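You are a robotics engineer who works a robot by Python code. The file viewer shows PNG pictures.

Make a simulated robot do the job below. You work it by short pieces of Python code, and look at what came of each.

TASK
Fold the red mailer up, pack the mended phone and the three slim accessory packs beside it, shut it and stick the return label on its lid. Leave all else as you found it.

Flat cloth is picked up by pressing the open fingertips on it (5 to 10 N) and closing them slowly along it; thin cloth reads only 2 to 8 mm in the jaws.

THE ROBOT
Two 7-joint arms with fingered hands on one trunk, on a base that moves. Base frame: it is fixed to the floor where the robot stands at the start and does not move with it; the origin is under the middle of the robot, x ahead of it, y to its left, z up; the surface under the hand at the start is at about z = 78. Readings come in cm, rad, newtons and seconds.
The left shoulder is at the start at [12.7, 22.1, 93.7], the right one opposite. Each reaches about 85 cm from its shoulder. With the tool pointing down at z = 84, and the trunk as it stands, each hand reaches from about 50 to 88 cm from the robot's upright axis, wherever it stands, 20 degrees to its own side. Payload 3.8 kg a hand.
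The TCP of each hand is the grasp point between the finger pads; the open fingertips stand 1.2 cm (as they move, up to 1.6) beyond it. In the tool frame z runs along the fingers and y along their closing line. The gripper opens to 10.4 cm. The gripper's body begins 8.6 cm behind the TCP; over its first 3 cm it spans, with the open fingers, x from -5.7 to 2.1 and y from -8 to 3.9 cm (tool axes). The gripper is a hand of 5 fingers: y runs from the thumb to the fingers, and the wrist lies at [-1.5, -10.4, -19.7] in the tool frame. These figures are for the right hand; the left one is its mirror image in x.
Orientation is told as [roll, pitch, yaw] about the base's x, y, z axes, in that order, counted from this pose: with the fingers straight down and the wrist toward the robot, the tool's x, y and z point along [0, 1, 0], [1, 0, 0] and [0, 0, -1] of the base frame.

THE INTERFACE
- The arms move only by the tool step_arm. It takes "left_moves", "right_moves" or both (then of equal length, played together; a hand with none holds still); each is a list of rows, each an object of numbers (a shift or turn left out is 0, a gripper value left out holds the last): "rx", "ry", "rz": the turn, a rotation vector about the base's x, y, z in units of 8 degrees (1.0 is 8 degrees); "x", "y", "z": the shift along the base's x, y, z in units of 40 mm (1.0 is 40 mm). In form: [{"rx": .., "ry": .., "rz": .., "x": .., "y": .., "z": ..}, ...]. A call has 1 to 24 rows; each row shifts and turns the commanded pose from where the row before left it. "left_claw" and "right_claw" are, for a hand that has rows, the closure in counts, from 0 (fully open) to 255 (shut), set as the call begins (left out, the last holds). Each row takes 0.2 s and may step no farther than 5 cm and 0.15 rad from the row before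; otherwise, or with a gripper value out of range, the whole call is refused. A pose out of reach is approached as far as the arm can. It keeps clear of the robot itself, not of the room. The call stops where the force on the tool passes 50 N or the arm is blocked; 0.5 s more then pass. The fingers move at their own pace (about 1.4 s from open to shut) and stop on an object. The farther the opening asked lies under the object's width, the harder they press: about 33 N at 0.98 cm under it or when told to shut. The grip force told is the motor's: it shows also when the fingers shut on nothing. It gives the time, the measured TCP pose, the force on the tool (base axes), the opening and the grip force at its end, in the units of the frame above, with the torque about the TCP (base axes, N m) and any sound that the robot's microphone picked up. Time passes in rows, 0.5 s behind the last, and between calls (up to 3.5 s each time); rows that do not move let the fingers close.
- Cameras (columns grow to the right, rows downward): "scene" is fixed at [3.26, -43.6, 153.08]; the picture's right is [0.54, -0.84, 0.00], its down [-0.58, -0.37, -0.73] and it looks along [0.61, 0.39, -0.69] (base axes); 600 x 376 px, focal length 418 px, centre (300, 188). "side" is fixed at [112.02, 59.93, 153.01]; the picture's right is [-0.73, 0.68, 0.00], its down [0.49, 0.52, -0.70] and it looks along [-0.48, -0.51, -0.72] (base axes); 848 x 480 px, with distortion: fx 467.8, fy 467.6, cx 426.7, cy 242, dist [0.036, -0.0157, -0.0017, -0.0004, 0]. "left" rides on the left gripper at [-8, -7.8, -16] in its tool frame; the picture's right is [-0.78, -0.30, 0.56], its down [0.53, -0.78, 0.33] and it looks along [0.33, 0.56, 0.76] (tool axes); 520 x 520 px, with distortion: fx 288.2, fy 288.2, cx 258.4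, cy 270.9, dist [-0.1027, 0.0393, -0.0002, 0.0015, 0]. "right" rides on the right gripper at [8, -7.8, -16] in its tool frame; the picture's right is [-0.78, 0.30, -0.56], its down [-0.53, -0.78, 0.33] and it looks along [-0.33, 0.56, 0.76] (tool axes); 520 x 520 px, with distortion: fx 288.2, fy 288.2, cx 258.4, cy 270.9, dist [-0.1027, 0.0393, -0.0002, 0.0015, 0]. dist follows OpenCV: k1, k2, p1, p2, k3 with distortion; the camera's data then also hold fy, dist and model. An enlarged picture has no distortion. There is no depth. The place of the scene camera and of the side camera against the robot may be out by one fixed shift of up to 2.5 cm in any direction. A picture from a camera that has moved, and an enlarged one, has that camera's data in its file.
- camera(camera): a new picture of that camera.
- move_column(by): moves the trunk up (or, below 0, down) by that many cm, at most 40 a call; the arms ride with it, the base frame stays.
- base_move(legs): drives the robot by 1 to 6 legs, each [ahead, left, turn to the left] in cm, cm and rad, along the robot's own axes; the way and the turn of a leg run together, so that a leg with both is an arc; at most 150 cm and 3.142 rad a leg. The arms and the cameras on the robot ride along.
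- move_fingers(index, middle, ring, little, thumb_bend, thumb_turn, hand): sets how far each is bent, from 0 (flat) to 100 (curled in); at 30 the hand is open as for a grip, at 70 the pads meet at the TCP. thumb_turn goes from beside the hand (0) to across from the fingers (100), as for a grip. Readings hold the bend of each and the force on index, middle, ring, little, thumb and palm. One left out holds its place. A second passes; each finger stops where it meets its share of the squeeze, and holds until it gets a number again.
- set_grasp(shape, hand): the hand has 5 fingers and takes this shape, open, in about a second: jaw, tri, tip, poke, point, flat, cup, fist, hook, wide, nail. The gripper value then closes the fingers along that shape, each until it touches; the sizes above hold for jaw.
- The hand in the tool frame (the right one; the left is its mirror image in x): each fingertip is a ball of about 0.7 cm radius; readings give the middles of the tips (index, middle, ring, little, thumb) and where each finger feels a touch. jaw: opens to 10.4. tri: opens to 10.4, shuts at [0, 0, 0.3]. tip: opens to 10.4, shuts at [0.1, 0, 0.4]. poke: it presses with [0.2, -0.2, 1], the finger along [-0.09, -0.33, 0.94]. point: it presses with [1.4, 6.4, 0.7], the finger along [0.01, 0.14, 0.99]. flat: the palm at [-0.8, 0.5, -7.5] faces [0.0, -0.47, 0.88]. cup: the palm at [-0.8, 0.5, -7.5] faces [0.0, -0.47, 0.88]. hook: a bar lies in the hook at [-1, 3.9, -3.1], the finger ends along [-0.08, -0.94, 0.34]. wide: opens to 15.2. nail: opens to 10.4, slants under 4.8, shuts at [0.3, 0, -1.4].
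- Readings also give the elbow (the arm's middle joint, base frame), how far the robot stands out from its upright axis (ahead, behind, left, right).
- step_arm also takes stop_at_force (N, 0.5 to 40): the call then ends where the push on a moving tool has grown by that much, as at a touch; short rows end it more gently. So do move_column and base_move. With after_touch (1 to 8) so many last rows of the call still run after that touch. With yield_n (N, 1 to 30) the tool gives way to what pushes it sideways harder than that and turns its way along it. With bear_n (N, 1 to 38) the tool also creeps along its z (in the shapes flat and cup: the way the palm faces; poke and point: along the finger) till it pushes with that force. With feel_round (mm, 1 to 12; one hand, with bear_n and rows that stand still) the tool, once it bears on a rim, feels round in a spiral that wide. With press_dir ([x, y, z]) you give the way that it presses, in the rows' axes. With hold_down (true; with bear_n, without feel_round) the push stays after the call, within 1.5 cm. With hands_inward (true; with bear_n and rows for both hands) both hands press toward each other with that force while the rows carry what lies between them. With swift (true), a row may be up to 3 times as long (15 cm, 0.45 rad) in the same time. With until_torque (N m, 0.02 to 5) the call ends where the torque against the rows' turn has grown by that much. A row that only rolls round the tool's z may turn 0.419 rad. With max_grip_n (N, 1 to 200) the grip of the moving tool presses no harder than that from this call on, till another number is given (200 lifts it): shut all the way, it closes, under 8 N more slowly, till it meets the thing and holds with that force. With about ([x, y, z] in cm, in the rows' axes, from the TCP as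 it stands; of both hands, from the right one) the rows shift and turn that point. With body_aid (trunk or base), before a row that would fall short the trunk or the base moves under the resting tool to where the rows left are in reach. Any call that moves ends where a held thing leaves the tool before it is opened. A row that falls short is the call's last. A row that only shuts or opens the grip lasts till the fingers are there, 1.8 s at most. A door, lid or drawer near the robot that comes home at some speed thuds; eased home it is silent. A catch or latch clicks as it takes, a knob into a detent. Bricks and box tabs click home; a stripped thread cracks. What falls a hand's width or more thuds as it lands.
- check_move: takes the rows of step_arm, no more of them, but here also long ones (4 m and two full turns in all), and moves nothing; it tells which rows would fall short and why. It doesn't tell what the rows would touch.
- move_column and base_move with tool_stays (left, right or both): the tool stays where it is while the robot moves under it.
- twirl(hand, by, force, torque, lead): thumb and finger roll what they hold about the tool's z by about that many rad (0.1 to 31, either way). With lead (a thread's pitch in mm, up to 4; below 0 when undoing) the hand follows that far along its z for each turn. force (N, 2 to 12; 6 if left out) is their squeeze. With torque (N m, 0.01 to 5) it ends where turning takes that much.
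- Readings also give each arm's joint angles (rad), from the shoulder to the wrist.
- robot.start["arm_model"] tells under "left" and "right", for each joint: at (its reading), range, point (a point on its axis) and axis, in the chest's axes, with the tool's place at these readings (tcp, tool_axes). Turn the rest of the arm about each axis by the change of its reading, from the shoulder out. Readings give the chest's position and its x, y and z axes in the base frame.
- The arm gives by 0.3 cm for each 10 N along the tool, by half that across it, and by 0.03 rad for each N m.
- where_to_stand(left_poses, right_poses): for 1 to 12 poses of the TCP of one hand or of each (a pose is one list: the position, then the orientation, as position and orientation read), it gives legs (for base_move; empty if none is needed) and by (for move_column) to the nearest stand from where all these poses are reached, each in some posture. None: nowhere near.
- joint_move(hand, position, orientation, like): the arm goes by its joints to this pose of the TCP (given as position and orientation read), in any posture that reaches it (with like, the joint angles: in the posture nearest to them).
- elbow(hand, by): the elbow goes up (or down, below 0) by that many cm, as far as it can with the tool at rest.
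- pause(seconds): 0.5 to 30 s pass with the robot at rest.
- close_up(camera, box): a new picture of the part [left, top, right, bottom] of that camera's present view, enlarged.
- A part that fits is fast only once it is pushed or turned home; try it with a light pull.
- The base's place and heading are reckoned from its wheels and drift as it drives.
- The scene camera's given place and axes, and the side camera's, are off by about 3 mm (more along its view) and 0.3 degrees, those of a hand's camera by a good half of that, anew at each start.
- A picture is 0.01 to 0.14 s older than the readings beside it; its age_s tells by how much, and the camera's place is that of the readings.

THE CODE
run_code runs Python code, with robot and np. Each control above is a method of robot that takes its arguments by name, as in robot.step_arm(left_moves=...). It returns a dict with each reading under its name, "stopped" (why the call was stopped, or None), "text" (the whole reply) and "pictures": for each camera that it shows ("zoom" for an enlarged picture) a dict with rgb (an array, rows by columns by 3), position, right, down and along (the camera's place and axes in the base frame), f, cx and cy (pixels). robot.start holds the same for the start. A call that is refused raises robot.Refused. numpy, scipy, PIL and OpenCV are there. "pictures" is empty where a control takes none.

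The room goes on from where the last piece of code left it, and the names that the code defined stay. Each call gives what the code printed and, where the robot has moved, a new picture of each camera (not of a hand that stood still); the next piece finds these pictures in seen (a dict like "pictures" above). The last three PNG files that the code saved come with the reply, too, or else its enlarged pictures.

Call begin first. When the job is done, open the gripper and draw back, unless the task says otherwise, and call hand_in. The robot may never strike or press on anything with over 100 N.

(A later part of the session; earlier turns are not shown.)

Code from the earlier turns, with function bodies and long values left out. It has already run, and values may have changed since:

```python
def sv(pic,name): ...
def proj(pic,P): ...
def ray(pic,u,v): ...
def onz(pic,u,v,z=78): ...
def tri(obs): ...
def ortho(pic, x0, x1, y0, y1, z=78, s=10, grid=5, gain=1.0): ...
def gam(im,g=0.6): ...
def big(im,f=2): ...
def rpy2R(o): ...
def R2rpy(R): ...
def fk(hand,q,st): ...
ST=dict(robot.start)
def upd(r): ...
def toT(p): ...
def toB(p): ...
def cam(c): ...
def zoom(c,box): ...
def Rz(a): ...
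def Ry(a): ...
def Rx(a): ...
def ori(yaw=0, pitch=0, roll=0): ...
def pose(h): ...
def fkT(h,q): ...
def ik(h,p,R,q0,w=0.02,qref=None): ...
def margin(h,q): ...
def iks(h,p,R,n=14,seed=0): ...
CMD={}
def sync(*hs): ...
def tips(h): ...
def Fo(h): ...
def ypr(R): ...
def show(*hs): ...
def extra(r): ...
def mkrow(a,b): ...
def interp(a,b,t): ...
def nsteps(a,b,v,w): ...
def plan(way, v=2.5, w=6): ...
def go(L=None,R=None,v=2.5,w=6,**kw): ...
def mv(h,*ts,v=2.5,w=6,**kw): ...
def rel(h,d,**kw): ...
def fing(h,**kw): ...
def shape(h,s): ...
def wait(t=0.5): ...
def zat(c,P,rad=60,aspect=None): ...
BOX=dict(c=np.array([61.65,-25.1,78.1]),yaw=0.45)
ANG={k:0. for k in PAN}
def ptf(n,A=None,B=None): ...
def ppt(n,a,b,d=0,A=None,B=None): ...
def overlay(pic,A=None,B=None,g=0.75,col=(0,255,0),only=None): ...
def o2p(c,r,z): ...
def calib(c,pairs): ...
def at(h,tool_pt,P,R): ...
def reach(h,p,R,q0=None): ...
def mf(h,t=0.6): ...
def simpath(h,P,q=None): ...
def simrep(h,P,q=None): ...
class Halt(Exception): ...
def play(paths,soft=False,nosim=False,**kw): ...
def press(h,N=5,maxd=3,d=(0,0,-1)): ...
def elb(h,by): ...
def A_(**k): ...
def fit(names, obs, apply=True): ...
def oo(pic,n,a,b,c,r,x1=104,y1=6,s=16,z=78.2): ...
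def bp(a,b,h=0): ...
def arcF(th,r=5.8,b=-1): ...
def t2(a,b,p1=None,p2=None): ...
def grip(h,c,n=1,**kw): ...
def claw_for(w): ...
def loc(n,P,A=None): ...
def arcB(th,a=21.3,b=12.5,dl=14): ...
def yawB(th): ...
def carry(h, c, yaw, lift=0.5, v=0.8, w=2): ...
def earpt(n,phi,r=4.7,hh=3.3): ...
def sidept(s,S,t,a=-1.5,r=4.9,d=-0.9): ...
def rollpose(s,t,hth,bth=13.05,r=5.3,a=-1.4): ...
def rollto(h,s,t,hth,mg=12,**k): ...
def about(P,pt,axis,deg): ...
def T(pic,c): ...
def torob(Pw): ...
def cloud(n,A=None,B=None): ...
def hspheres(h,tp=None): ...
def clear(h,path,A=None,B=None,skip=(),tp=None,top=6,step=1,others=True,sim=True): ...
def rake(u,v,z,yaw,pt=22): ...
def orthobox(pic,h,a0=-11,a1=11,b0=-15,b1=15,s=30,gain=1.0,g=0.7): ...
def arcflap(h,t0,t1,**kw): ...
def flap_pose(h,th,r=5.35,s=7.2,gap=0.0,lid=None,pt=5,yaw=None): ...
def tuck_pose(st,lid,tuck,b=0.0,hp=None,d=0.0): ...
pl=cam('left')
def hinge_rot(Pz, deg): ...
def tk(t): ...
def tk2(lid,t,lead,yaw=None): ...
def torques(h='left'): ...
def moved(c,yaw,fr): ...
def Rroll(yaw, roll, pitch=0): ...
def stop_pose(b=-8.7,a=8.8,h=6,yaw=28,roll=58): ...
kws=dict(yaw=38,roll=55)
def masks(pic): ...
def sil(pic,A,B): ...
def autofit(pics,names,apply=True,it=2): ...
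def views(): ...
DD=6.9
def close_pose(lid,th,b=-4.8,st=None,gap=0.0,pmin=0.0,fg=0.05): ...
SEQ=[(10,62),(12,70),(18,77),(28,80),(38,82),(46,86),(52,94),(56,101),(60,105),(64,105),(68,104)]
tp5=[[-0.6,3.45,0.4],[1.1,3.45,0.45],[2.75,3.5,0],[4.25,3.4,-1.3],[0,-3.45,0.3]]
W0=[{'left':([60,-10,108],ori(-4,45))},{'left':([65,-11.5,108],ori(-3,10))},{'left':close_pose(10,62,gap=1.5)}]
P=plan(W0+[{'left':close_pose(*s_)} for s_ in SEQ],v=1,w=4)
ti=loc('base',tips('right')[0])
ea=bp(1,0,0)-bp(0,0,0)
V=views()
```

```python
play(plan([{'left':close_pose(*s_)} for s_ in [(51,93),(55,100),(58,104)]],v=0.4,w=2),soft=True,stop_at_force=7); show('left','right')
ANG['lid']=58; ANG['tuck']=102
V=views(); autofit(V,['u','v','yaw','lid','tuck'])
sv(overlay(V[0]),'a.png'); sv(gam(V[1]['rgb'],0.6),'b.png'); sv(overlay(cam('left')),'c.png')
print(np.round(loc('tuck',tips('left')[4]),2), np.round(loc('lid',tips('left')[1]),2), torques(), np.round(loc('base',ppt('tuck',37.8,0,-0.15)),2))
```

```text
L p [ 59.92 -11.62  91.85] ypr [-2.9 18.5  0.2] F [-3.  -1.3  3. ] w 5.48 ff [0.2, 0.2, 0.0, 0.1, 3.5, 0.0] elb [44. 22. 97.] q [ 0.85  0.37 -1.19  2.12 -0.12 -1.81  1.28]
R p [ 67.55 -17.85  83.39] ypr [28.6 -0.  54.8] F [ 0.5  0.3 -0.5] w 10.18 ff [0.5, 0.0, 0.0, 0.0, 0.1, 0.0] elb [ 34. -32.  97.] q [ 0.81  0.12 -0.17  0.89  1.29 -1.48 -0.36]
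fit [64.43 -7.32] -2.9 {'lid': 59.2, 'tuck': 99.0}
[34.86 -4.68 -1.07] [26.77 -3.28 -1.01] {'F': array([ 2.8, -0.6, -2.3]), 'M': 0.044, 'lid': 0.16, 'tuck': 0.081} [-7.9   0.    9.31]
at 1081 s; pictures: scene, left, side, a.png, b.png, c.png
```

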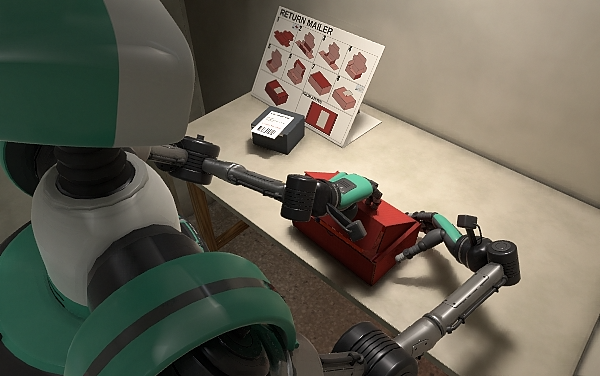

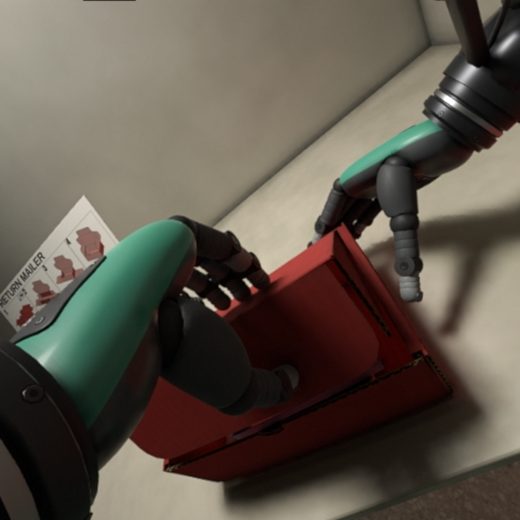

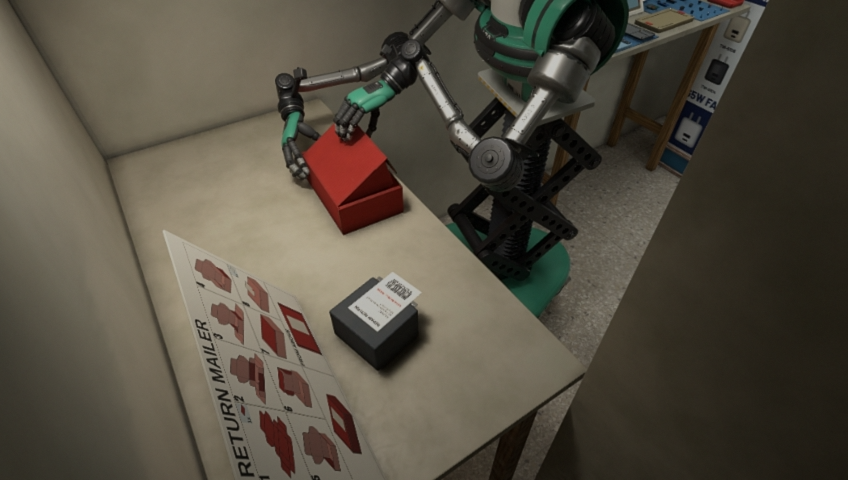

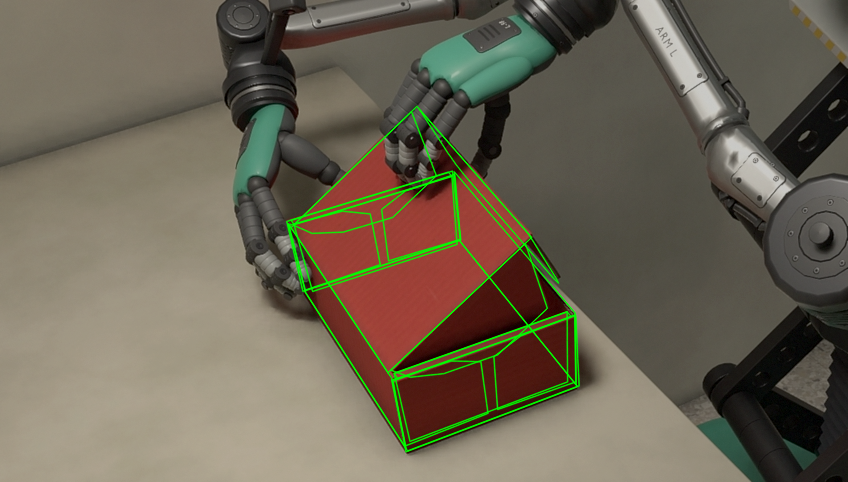

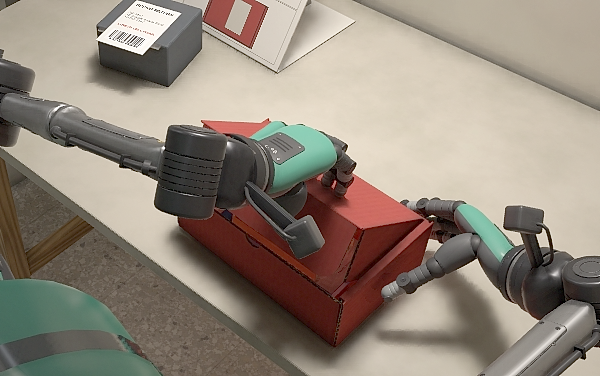

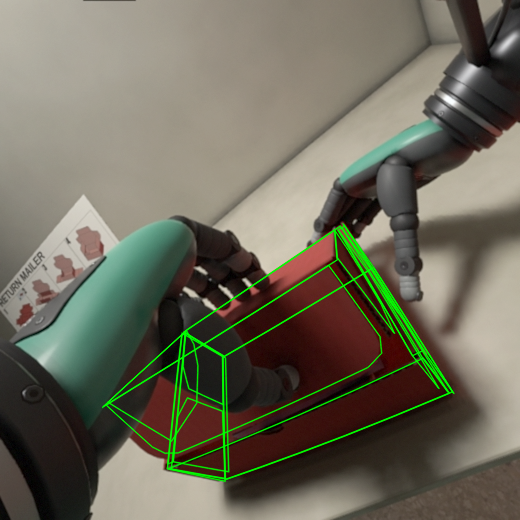

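```python
kwc=dict(st=4.15,gap=0.1)
play(plan([{'left':close_pose(59,106.5,**kwc)},{'left':close_pose(61,106.5,**kwc)}],v=0.25,w=1.5),soft=True,stop_at_force=5); show('left','right')
ANG['lid']=61; ANG['tuck']=105
V=views(); autofit(V,['u','v','yaw','lid','tuck'])
sv(gam(zoom('side',[350,150,420,215])['rgb'],0.55),'a.png'); sv(gam(zoom('scene',[325,220,405,290])['rgb'],0.55),'b.png'); sv(gam(zoom('left',[120,280,470,500])['rgb'],0.5),'c.png')
print(np.round(loc('tuck',tips('left')[4]),2), np.round(loc('lid',tips('left')[1]),2), torques(), np.round(loc('base',ppt('tuck',37.8,0,-0.15)),2))
```

```text
L p [ 60.16 -11.76  91.21] ypr [-2.6 17.9  0.1] F [-2.   0.   3.8] w 5.36 ff [1.4, 1.7, 0.1, 0.0, 2.8, 0.0] elb [44. 22. 97.] q [ 0.84  0.37 -1.18  2.1  -0.12 -1.8   1.28]
R p [ 67.68 -17.89  83.46] ypr [28.5 -0.1 55. ] F [3.8 0.3 0.1] w 10.34 ff [3.1, 0.1, 0.1, 0.0, 0.0, 0.0] elb [ 34. -32.  97.] q [ 0.81  0.12 -0.17  0.89  1.29 -1.48 -0.36]
fit [64.46 -7.26] -2.7 {'lid': 59.9, 'tuck': 107.0}
[34.98 -4.92 -1.22] [26.11 -3.44 -0.69] {'F': array([ 2.4,  0.1, -3.3]), 'M': -0.043, 'lid': 0.223, 'tuck': -0.018} [-6.99  0.    8.78]
at 1083 s; pictures: scene, left, side, a.png, b.png, c.png
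```

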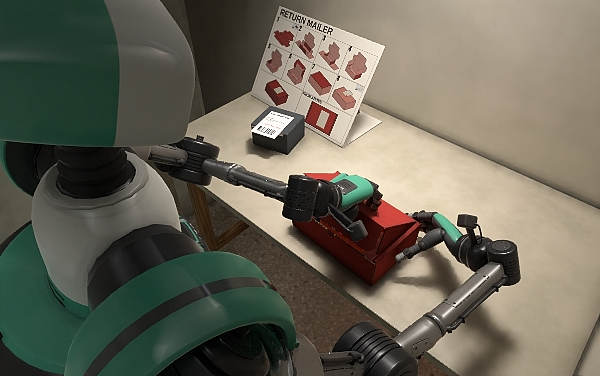

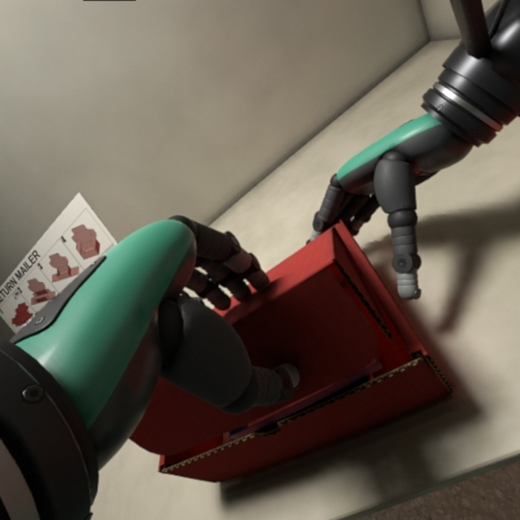

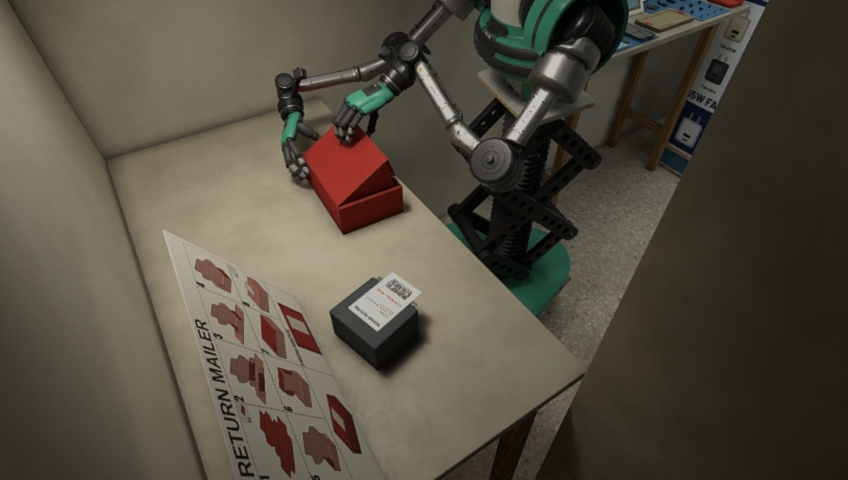

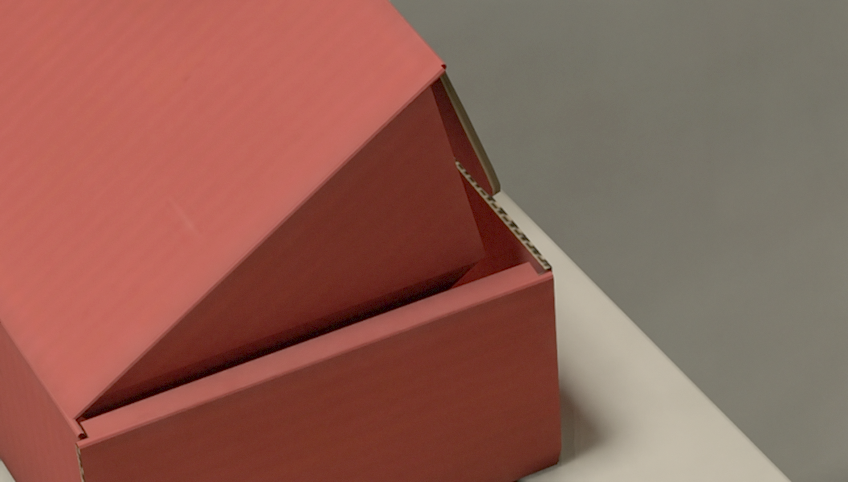

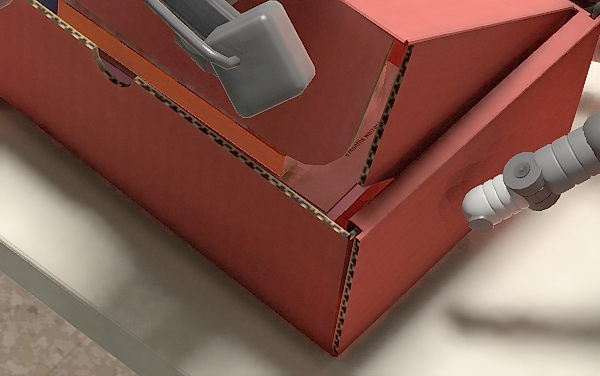

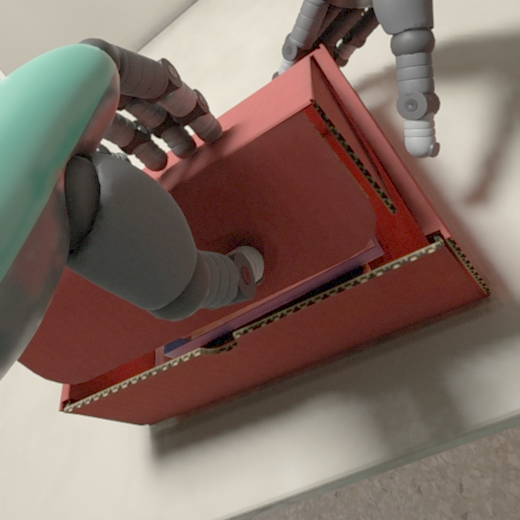

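```python
za=zoom('side',[350,150,420,215]); zb=zoom('scene',[325,220,405,290]); zc=zoom('left',[120,280,470,500])
fit(['u','v','yaw','lid','tuck','F'],[(za,'lid',30.75,11.05,443,68),(za,'tuck',36.2,10.5,494,180),(za,'SL',-7.95,19.8,553,276),(za,'SL',7.95,19.8,79,441),(za,'SL',-7.95,12.1,560,462),(za,'F',-15.55,11.85,548,268),
 (zb,'lid',30.75,-11.05,409,43),(zb,'tuck',36.2,-10.5,360,138),(zb,'tuck',37.8,-8.8,315,163),(zb,'F',-15.55,-11.85,349,235),(zb,'SR',-7.95,-12.1,336,355),
 (zc,'lid',30.75,-11.05,311,101),(zc,'tuck',37.3,-10,375,222),(zc,'F',-15.55,-11.85,441,242),(zc,'F',-15.55,11.85,64,409),(zc,'tuck',37.8,8.8,45,380)],apply=False)
for t_ in (100,104):
    pass
sv(np.hstack([overlay(zc,A_(tuck=100),only=('tuck','F')),overlay(zc,A_(tuck=105),only=('tuck','F'))]),'c.png')
sv(np.hstack([overlay(zb,A_(tuck=100),only=('tuck','F')),overlay(zb,A_(tuck=105),only=('tuck','F'))]),'b.png')
sv(np.vstack([overlay(za,A_(tuck=100),only=('tuck','F'))[:300],overlay(za,A_(tuck=105),only=('tuck','F'))[:300]]),'a.png')
```

```text
{'u': 64.53, 'v': -7.13, 'yaw': -2.68, 'lid': 57.71, 'tuck': 100.61, 'F': 88.47} res [0.34 0.33 0.11 0.11 0.19 0.14 0.47 0.5  0.8  0.09 0.28 0.57 0.17 0.09 0.16 1.69]
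at 1083 s; pictures: c.png, b.png, a.png
```

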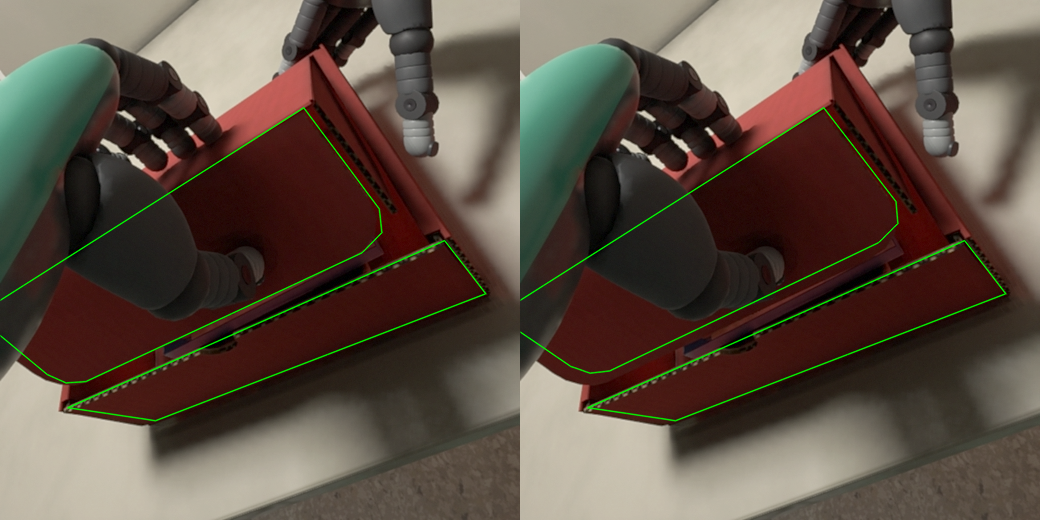

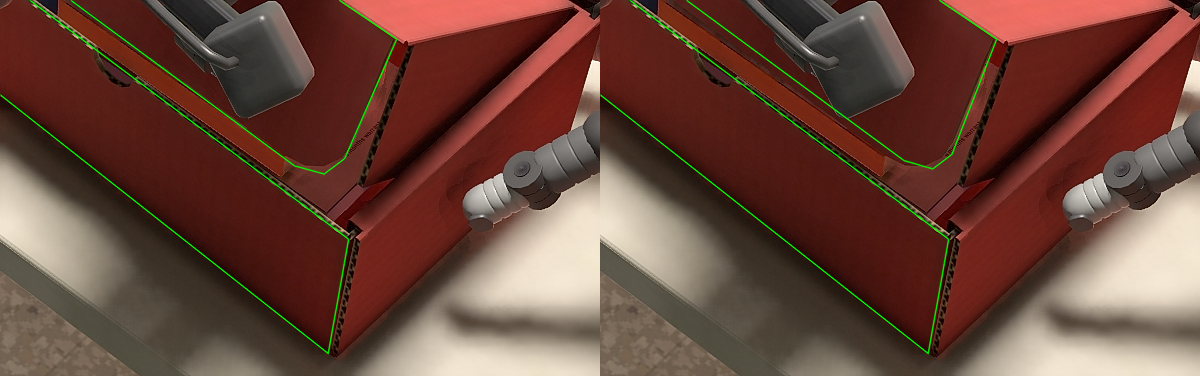

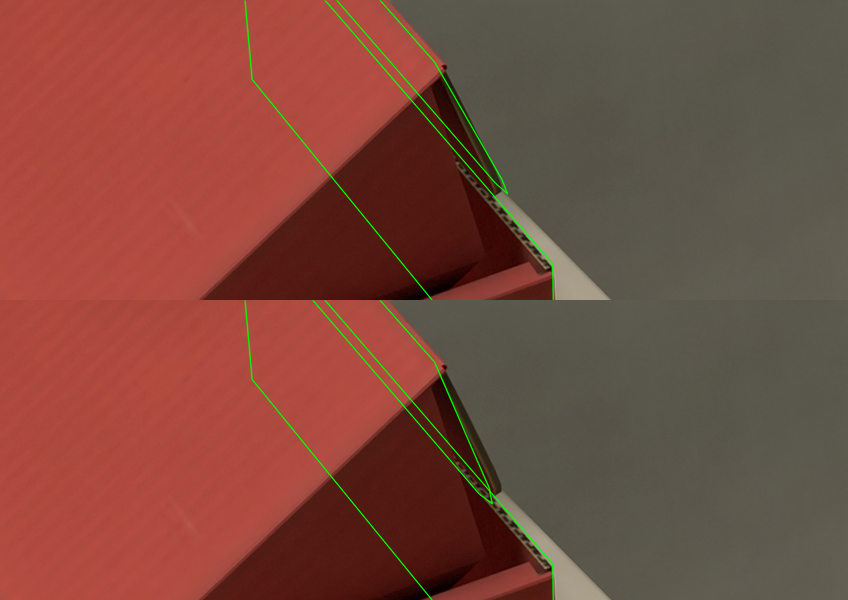

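```python
ANG['lid']=58.3; ANG['tuck']=101.5; BOX['c'][:2]=[64.5,-7.2]; BOX['yaw']=-2.7
hinge=ppt('lid',15.5,0,0); axb=bp(0,1,0)-bp(0,0,0); ea=bp(1,0,0)-bp(0,0,0)
p,R=CMD['left']
fp=p+R@np.array([0,3.45,0.4])
P1=about((p,R),fp,-axb,0)
P1=(p+0.28*ea,R)
mv('left',P1,v=0.15); show('left')
Ps=[hinge_rot(P1,d) for d in (2.5,5,7.5,10)]
play(plan([{'left':q} for q in Ps],v=0.25,w=1.2),soft=True,stop_at_force=3.5); show('left','right')
ANG['lid']=68; ANG['tuck']=104
za=zoom('side',[350,150,420,215]); zb=zoom('scene',[325,220,405,290]); zc=zoom('left',[120,280,470,500])
sv(gam(za['rgb'],0.55),'a.png'); sv(gam(zb['rgb'],0.55),'b.png'); sv(gam(zc['rgb'],0.5),'c.png')
```

```text
L p [ 60.47 -11.58  91.13] ypr [-2.8 17.9  0.1] F [-3.   0.3  2.5] w 5.36 ff [1.2, 0.8, 0.0, 0.0, 3.6, 0.1] elb [44. 22. 97.] q [ 0.84  0.37 -1.18  2.1  -0.11 -1.79  1.28]
L p [ 59.89 -11.64  89.04] ypr [-2.6 28.1  0.2] F [-1.5 -0.7  2.5] w 5.36 ff [0.8, 0.5, 0.0, 0.0, 2.8, 0.1] elb [43. 23. 96.] q [ 0.81  0.41 -1.34  2.09 -0.36 -1.73  1.4 ]
R p [ 67.64 -17.91  83.45] ypr [28.5 -0.  55. ] F [ 2.7 -0.8  0.2] w 10.37 ff [2.1, 0.1, 0.1, 0.0, 0.1, 0.0] elb [ 34. -32.  97.] q [ 0.81  0.12 -0.17  0.88  1.29 -1.48 -0.36]
at 1087 s; pictures: scene, left, side, a.png, b.png, c.png
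```

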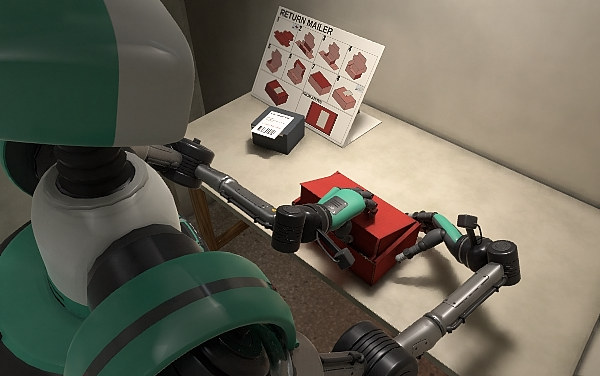

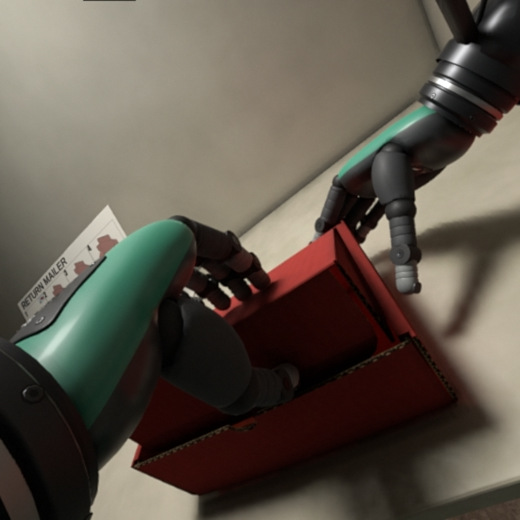

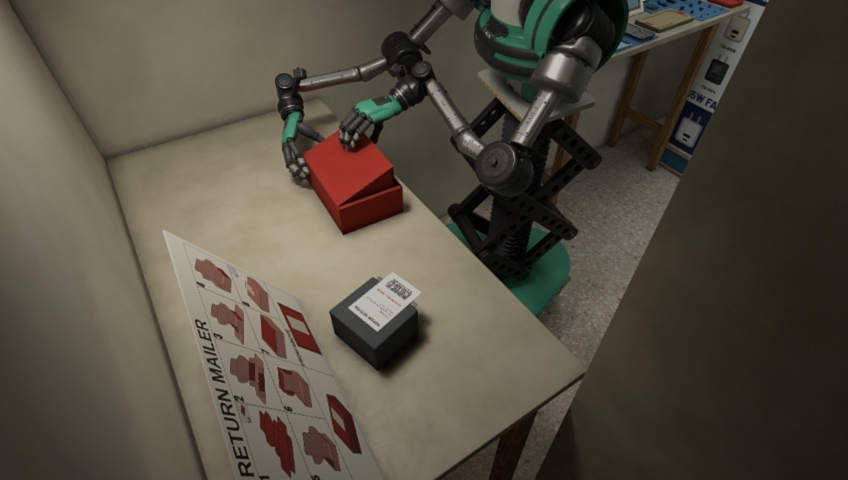

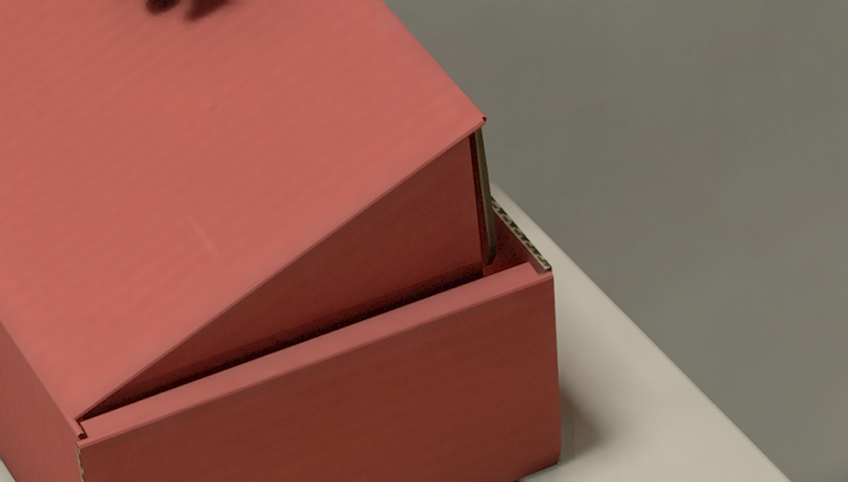

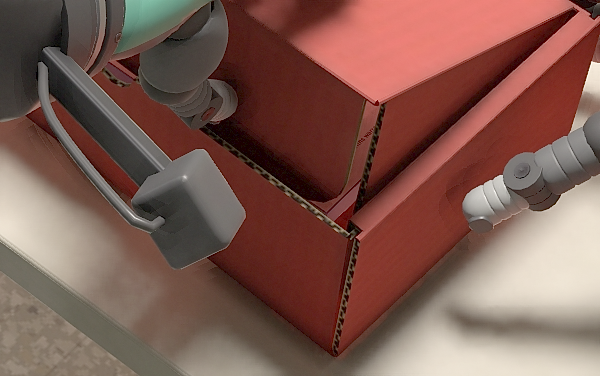

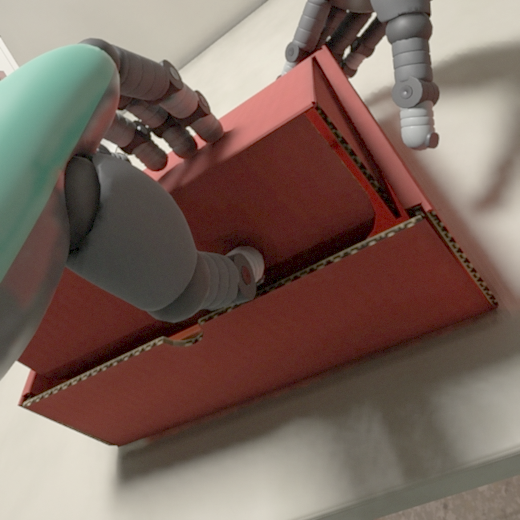

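```python
print(np.round(loc('base',tips('left')[4]),2), np.round(loc('lid',tips('left')[1]),2))
mv('left',hinge_rot(CMD['left'],2.5),v=0.25,w=1.2,soft=True,stop_at_force=3.5)
ANG['lid']=70.5
FT=np.array([0.3,3.42,0.43])
def lid_press(lid,sl,pit,b=-4.5,d=-0.8):
    Rr=ori(BOX['yaw'],pit); return (ppt('lid',30.75-sl,b,d,A_(lid=lid))-Rr@FT,Rr)
p,R=CMD['left']; fl=loc('lid',p+R@FT); print(fl)
sl0=30.75-fl[0]; b0=fl[1]; d0_=fl[2]
W=[lid_press(70.5,sl0-0.6,22,b0,d0_),lid_press(70.8,3.2,14,b0,d0_),lid_press(71,2.6,10,b0,d0_)]
for w_ in W: print(np.round(loc('base',w_[0]+w_[1]@np.array([0,-3.5,0.3])),2))
play(plan([{'left':q} for q in W],v=0.3,w=2),soft=True,stop_at_force=4); show('left','right')
za=zoom('side',[320,130,420,230]); zb=zoom('scene',[300,180,430,290]); zc=zoom('left',[120,230,470,500])
sv(gam(za['rgb'],0.55),'a.png'); sv(gam(zb['rgb'],0.55),'b.png'); sv(gam(zc['rgb'],0.5),'c.png')
```

```text
[-7.36 -4.87  9.05] [25.66 -3.49 -0.5 ]
[25.73 -4.31 -0.38]
[-8.5  -4.92  9.33]
[-9.95 -4.92 10.62]
[-10.63  -4.92  11.25]
L p [ 57.17 -11.55  90.3 ] ypr [-2.6  9.7  0.1] F [0.4 0.4 1.3] w 5.31 ff [0.1, 1.2, 0.0, 0.0, 0.0, 0.0] elb [43. 21. 96.] q [ 0.81  0.34 -1.13  2.13 -0.01 -1.88  1.26]
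R p [ 67.76 -17.93  83.29] ypr [28.6  0.1 54.9] F [1.2 0.6 0.1] w 10.41 ff [0.4, 0.1, 0.0, 0.1, 0.0, 0.0] elb [ 34. -32.  97.] q [ 0.81  0.12 -0.17  0.89  1.29 -1.48 -0.36]
at 1091 s; pictures: scene, left, side, a.png, b.png, c.png
```

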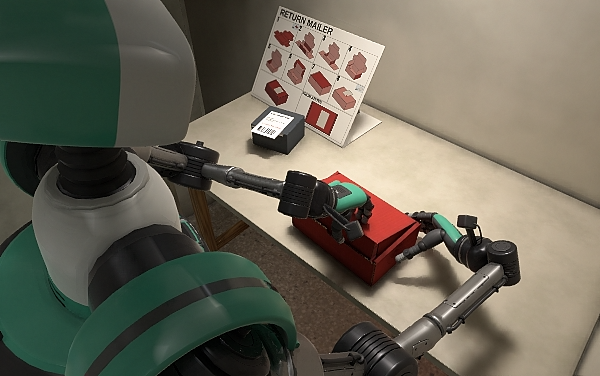

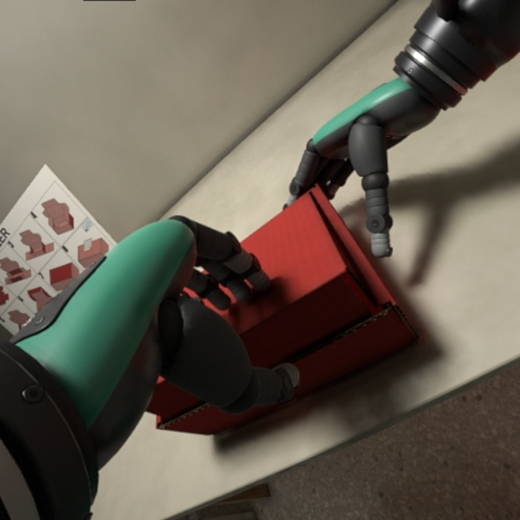

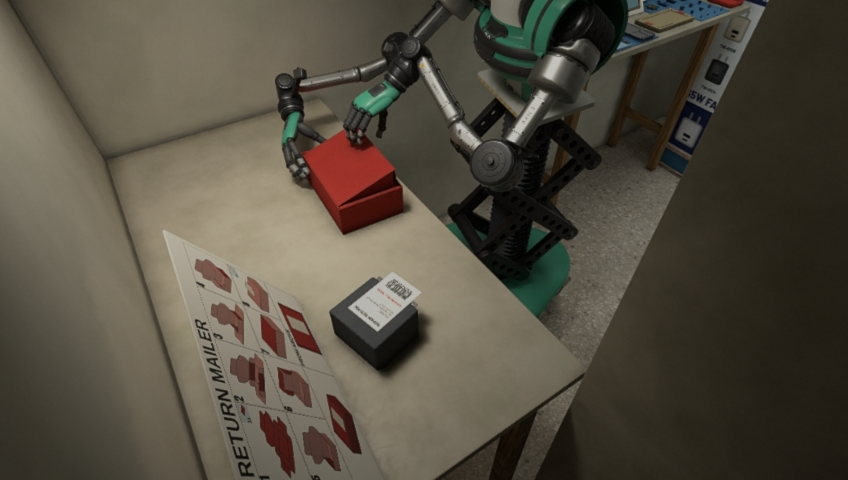

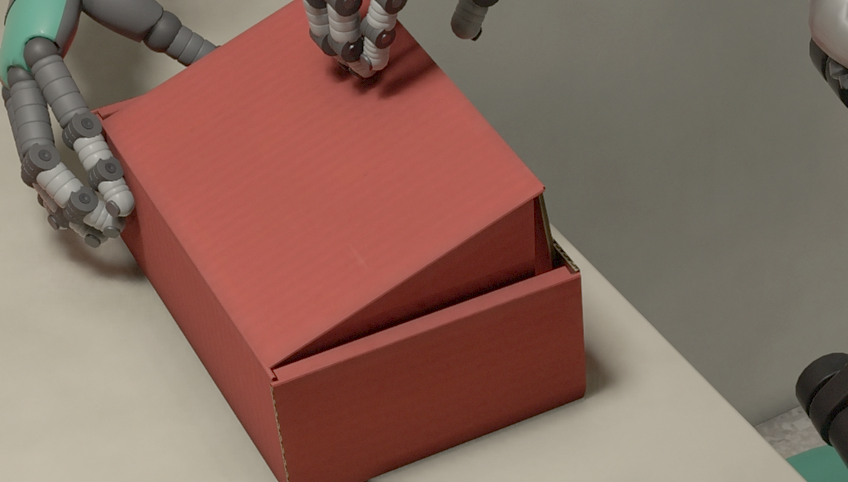

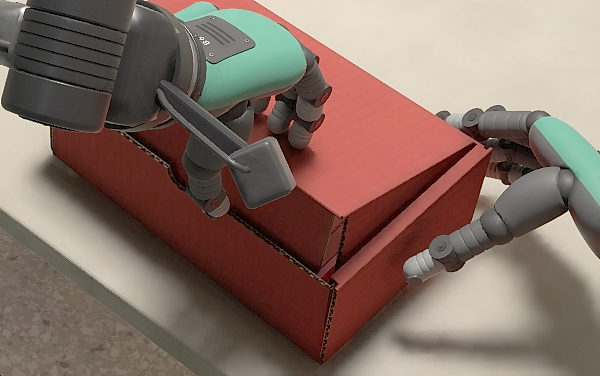

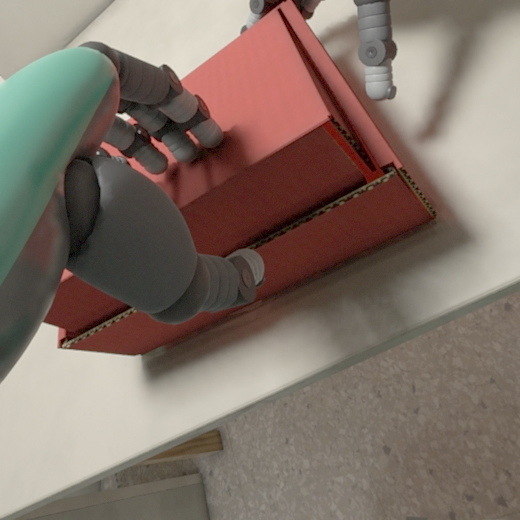

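```python
W=[lid_press(l_,2.6,10,b0,-0.8) for l_ in (76,80,84,87)]
r=play(plan([{'left':q} for q in W],v=0.35,w=2),soft=True,stop_at_force=6); show('left'); print(mf('left'))
W=[lid_press(l_,2.6,10,b0,-0.8) for l_ in (89,91,93)]
r=play(plan([{'left':q} for q in W],v=0.15,w=2),soft=True,stop_at_force=5); show('left'); print(mf('left'), ST.get('heard'))
print(np.round(loc('base',tips('left')[1]),2))
za=zoom('side',[320,130,420,240]); zb=zoom('scene',[285,175,430,295]); zc=cam('right')
sv(gam(za['rgb'],0.55),'a.png'); sv(gam(zb['rgb'],0.55),'b.png'); sv(gam(zc['rgb'],0.6),'c.png')
```

```text
L p [ 56.28 -11.34  87.26] ypr [-2.6  9.8  0.1] F [-0.9  0.1  1.7] w 5.35 ff [0.0, 1.1, 0.0, 0.0, 0.1, 0.0] elb [42. 22. 95.] q [ 0.76  0.36 -1.18  2.12 -0.06 -1.83  1.3 ]
[-0.22 -0.11  0.55]
L p [ 56.35 -11.54  86.32] ypr [-2.6 10.1  0.1] F [0.8 0.7 1.4] w 5.33 ff [0.0, 1.2, 0.0, 0.0, 0.1, 0.0] elb [42. 22. 95.] q [ 0.74  0.37 -1.2   2.1  -0.09 -1.8   1.31]
[0.35 0.13 1.39] click, click
[-4.51 -3.47  8.43]
at 1097 s; pictures: scene, left, side, a.png, b.png, c.png
```

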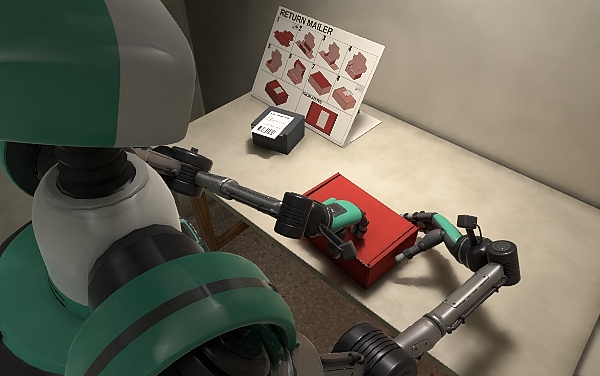

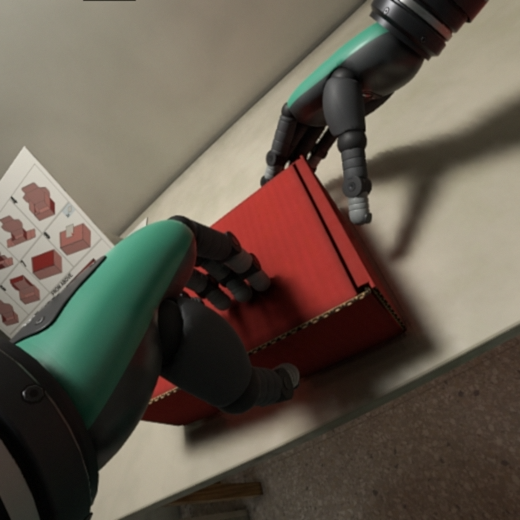

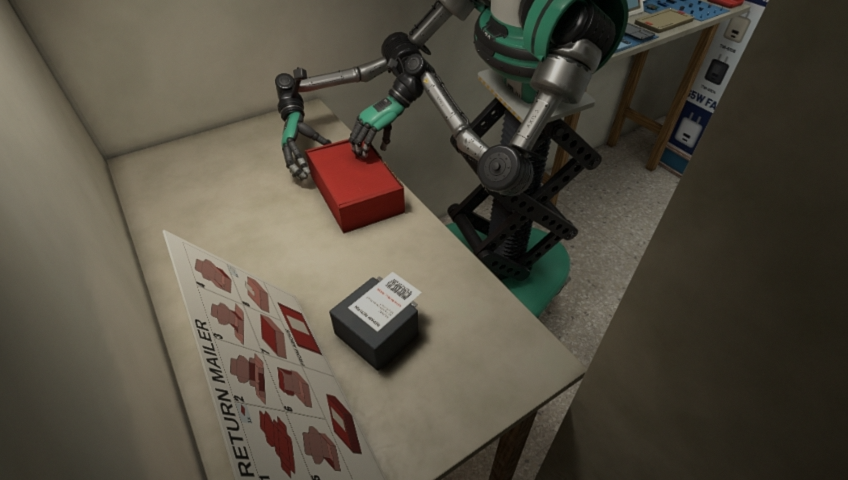

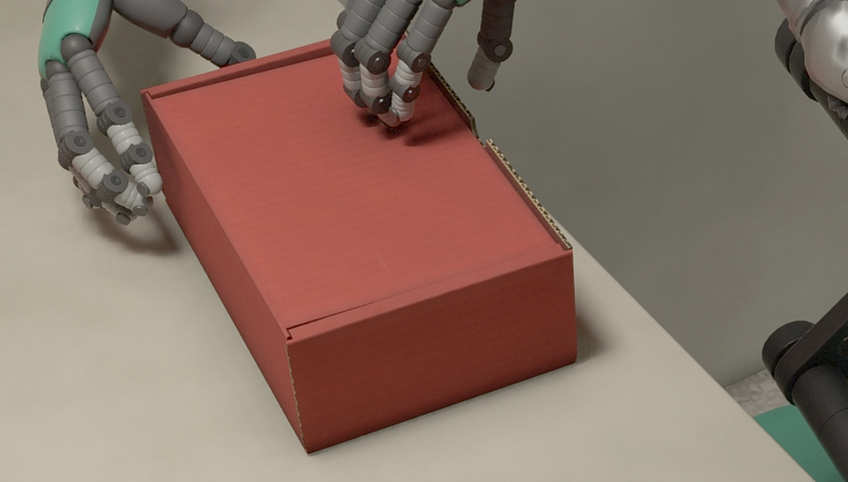

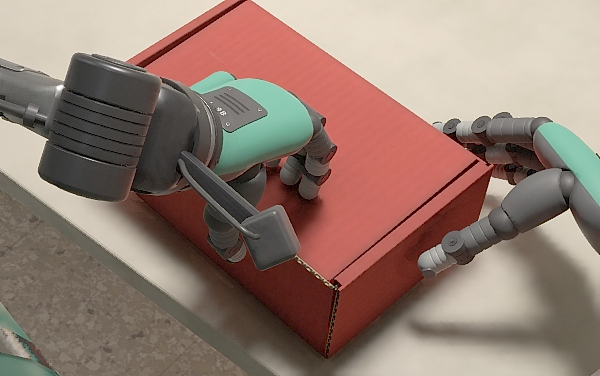

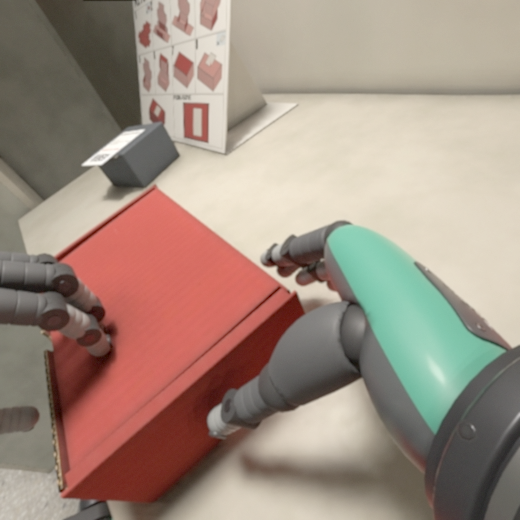

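```python
rel('left',[0,0,0.9],v=0.15); show('left')
rel('left',[0,0,5],v=1.0); sync('left')
za=zoom('side',[320,130,420,240])
wait(6)
za2=zoom('side',[320,130,420,240]); zb=zoom('scene',[285,175,430,295]); zc=cam('right')
sv(np.vstack([gam(za['rgb'],0.55),gam(za2['rgb'],0.55)]),'a.png'); sv(gam(zb['rgb'],0.55),'b.png'); sv(gam(zc['rgb'],0.6),'c.png')
```

```text
L p [ 56.25 -11.45  87.23] ypr [-2.6 10.   0. ] F [-0.1 -0.1 -0.3] w 5.36 ff [0.0, 0.1, 0.1, 0.0, 0.0, 0.0] elb [42. 22. 95.] q [ 0.75  0.36 -1.18  2.12 -0.08 -1.82  1.3 ]
at 1106 s; pictures: scene, left, side, a.png, b.png, c.png
```

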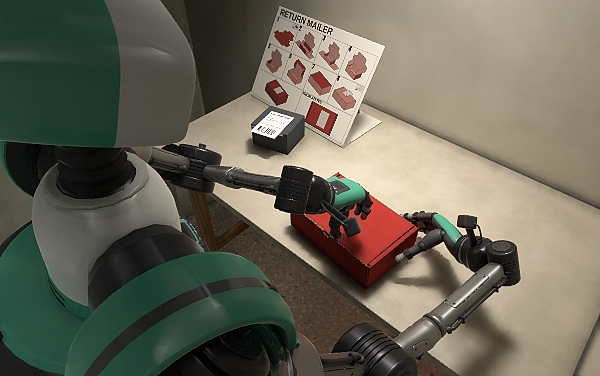

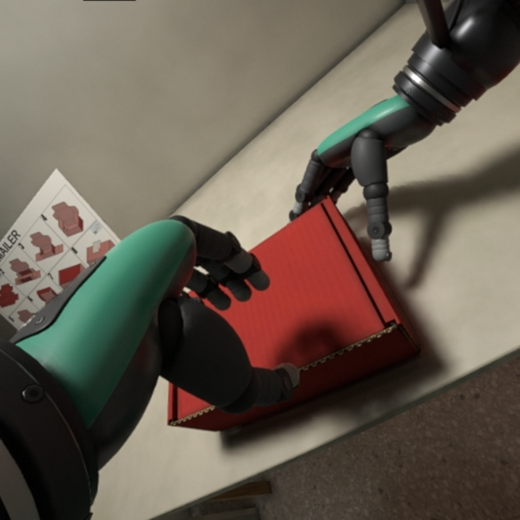

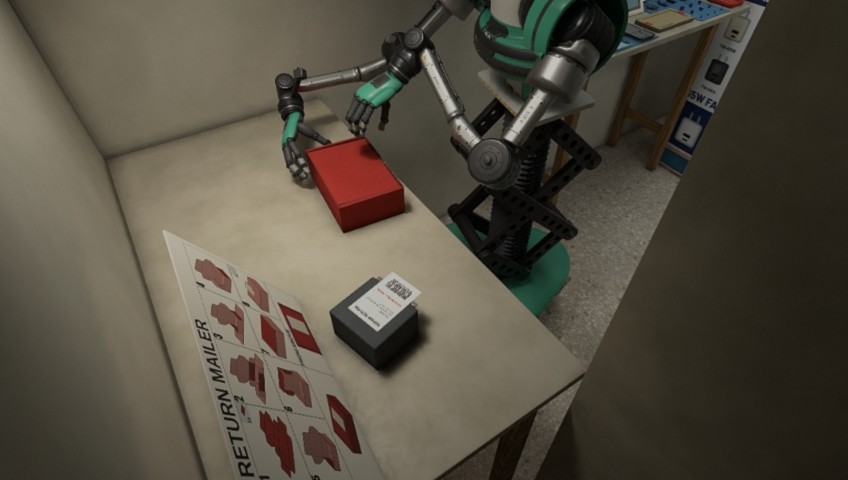

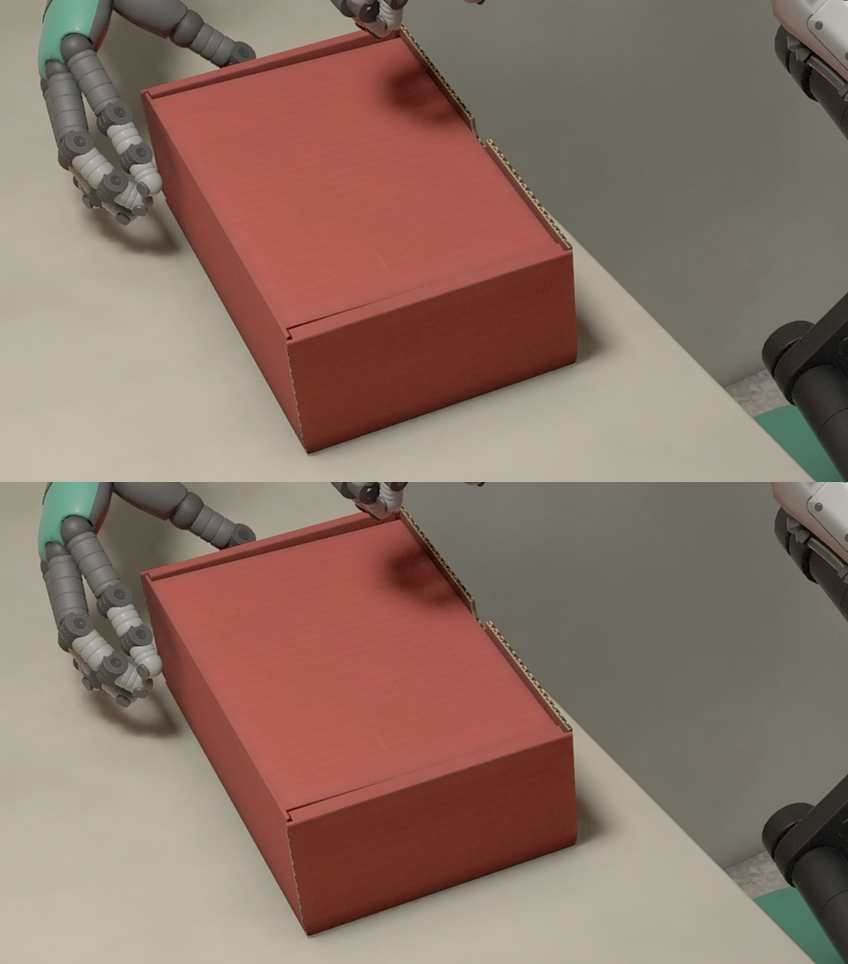

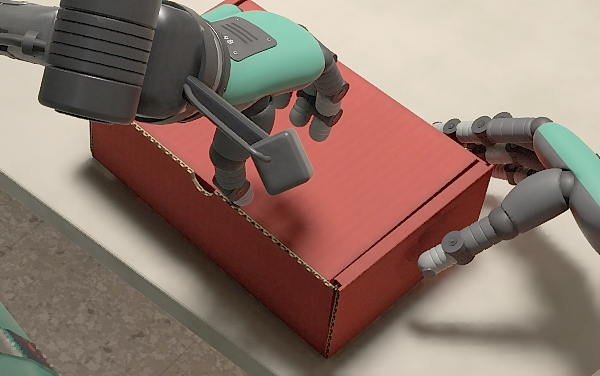

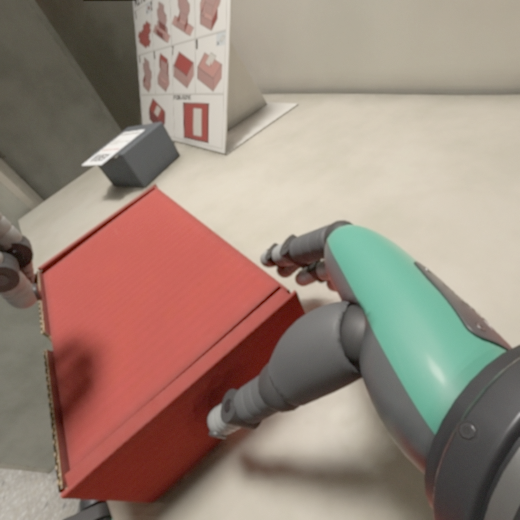

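```python
ANG['lid']=92.5; ANG['tuck']=88
sync('right')
P=plan([{'right':stop_pose(b=-7.5,a=10.5,h=5.8,**kws)},{'right':stop_pose(b=-16,a=10.3,h=6.5,**kws)},{'right':([60,-33,93],ori(30,3))}],v=1.2,w=5)
simrep('right',P['right']); clear('right',P['right']); play(P); show('right')
P=plan([{'left':([60,0,95],ori(-5,10))},{'left':([64,33,93],ori(5,25))}],v=2); simrep('left',P['left']); clear('left',P['left'])
play(P); show('left')
pl=cam('left'); sv(pl['rgb'],'a.png')
sv(zoom('scene',[240,95,320,165])['rgb'],'b.png'); sv(zoom('scene',[290,90,355,145])['rgb'],'c.png')
```

```text
sim right err 2.53 elb v -44.0 -32.1 z 95.8 end [ 23. -44.  96.] wr zmin 93.0 marg [1.64 0.47 2.36 0.35 1.5  0.36 2.3 ] q [ 0.49  0.62 -0.14  1.95  1.02 -1.48 -0.31]
clear right [('idx-B', 0.4, 0), ('mid-B', 1.0, 0), ('thumb-SR', 1.3, 0), ('idx-lid', 1.5, 0), ('idx-SR', 1.6, 6), ('ring-B', 1.9, 0)]
sim right err 2.53 elb v -44.0 -32.1 z 95.8 end [ 23. -44.  96.] wr zmin 93.0 marg [1.64 0.47 2.36 0.35 1.5  0.36 2.3 ] q [ 0.49  0.62 -0.14  1.95  1.02 -1.48 -0.31]
Traceback (most recent call last):
  File "code165", line 4, in <module>
    simrep('right',P['right']); clear('right',P['right']); play(P); show('right')
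                                                           ~~~~^^^
  File "code16", line 30, in play
    simrep(h,P);raise Halt('path check '+h)
                ^^^^^^^^^^^^^^^^^^^^^^^^^^^
Halt: path check right
at 1106 s; pictures: none, as the robot has not moved
```

```python
p,R=CMD['right']
P=plan([{'right':(p+[0.6,-1,0],R)},{'right':(p+[0.2,-8,0.5],R)},{'right':(p+[-3,-13,4],Rroll(32,35))},{'right':([60,-33,93],ori(30,3))}],v=1.2,w=5)
simrep('right',P['right']); clear('right',P['right']); play(P); show('right')
P=plan([{'left':([60,0,95],ori(-5,10))},{'left':([64,33,93],ori(5,25))}],v=2); simrep('left',P['left']); clear('left',P['left'])
play(P); show('left')
pl=cam('left'); sv(pl['rgb'],'a.png')
sv(zoom('scene',[240,95,320,165])['rgb'],'b.png'); sv(zoom('scene',[290,90,355,145])['rgb'],'c.png')
```

```text
sim right err 0.03 elb v -43.2 -32.7 z 95.3 end [ 23. -43.  95.] wr zmin 93.0 marg [1.64 0.52 2.41 0.55 1.52 0.38 2.42] q [ 0.48  0.58 -0.12  1.95  0.99 -1.51 -0.33]
clear right [('idx-B', 0.3, 3), ('idx-SR', 0.3, 4), ('idx-IR', 0.7, 3), ('mid-SR', 0.8, 3), ('mid-B', 0.9, 2), ('idx-dR', 0.9, 3)]
R p [ 60.   -32.99  93.01] ypr [29.9  3.3 -0.1] F [0.9 0.4 0.1] w 10.34 ff [0.1, 0.0, 0.0, 0.0, 0.1, 0.0] elb [ 22. -43.  95.] q [ 0.47  0.58 -0.12  1.97  0.95 -1.51 -0.28]
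sim left err 1.67 elb v 21.6 46.0 z 96.0 end [ 27.  44. 130.] wr zmin 106.3 marg [1.26 0.45 1.48 0.02 2.52 0.06 0.7 ] q [ 0.39  2.12 -0.98  2.37 -0.26 -0.7   2.3 ]
clear left [('thumb-F', 5.5, 0), ('thumb-tuck', 6.3, 0), ('thumb-lid', 6.3, 0), ('idx-lid', 6.3, 0), ('mid-lid', 6.3, 0), ('ring-lid', 6.6, 0)]
sim left err 1.67 elb v 21.6 46.0 z 96.0 end [ 27.  44. 130.] wr zmin 106.3 marg [1.26 0.45 1.48 0.02 2.52 0.06 0.7 ] q [ 0.39  2.12 -0.98  2.37 -0.26 -0.7   2.3 ]
Traceback (most recent call last):
  File "code166", line 5, in <module>
    play(P); show('left')
    ~~~~^^^
  File "code16", line 30, in play
    simrep(h,P);raise Halt('path check '+h)
                ^^^^^^^^^^^^^^^^^^^^^^^^^^^
Halt: path check left
at 1111 s; pictures: scene, right, side
```

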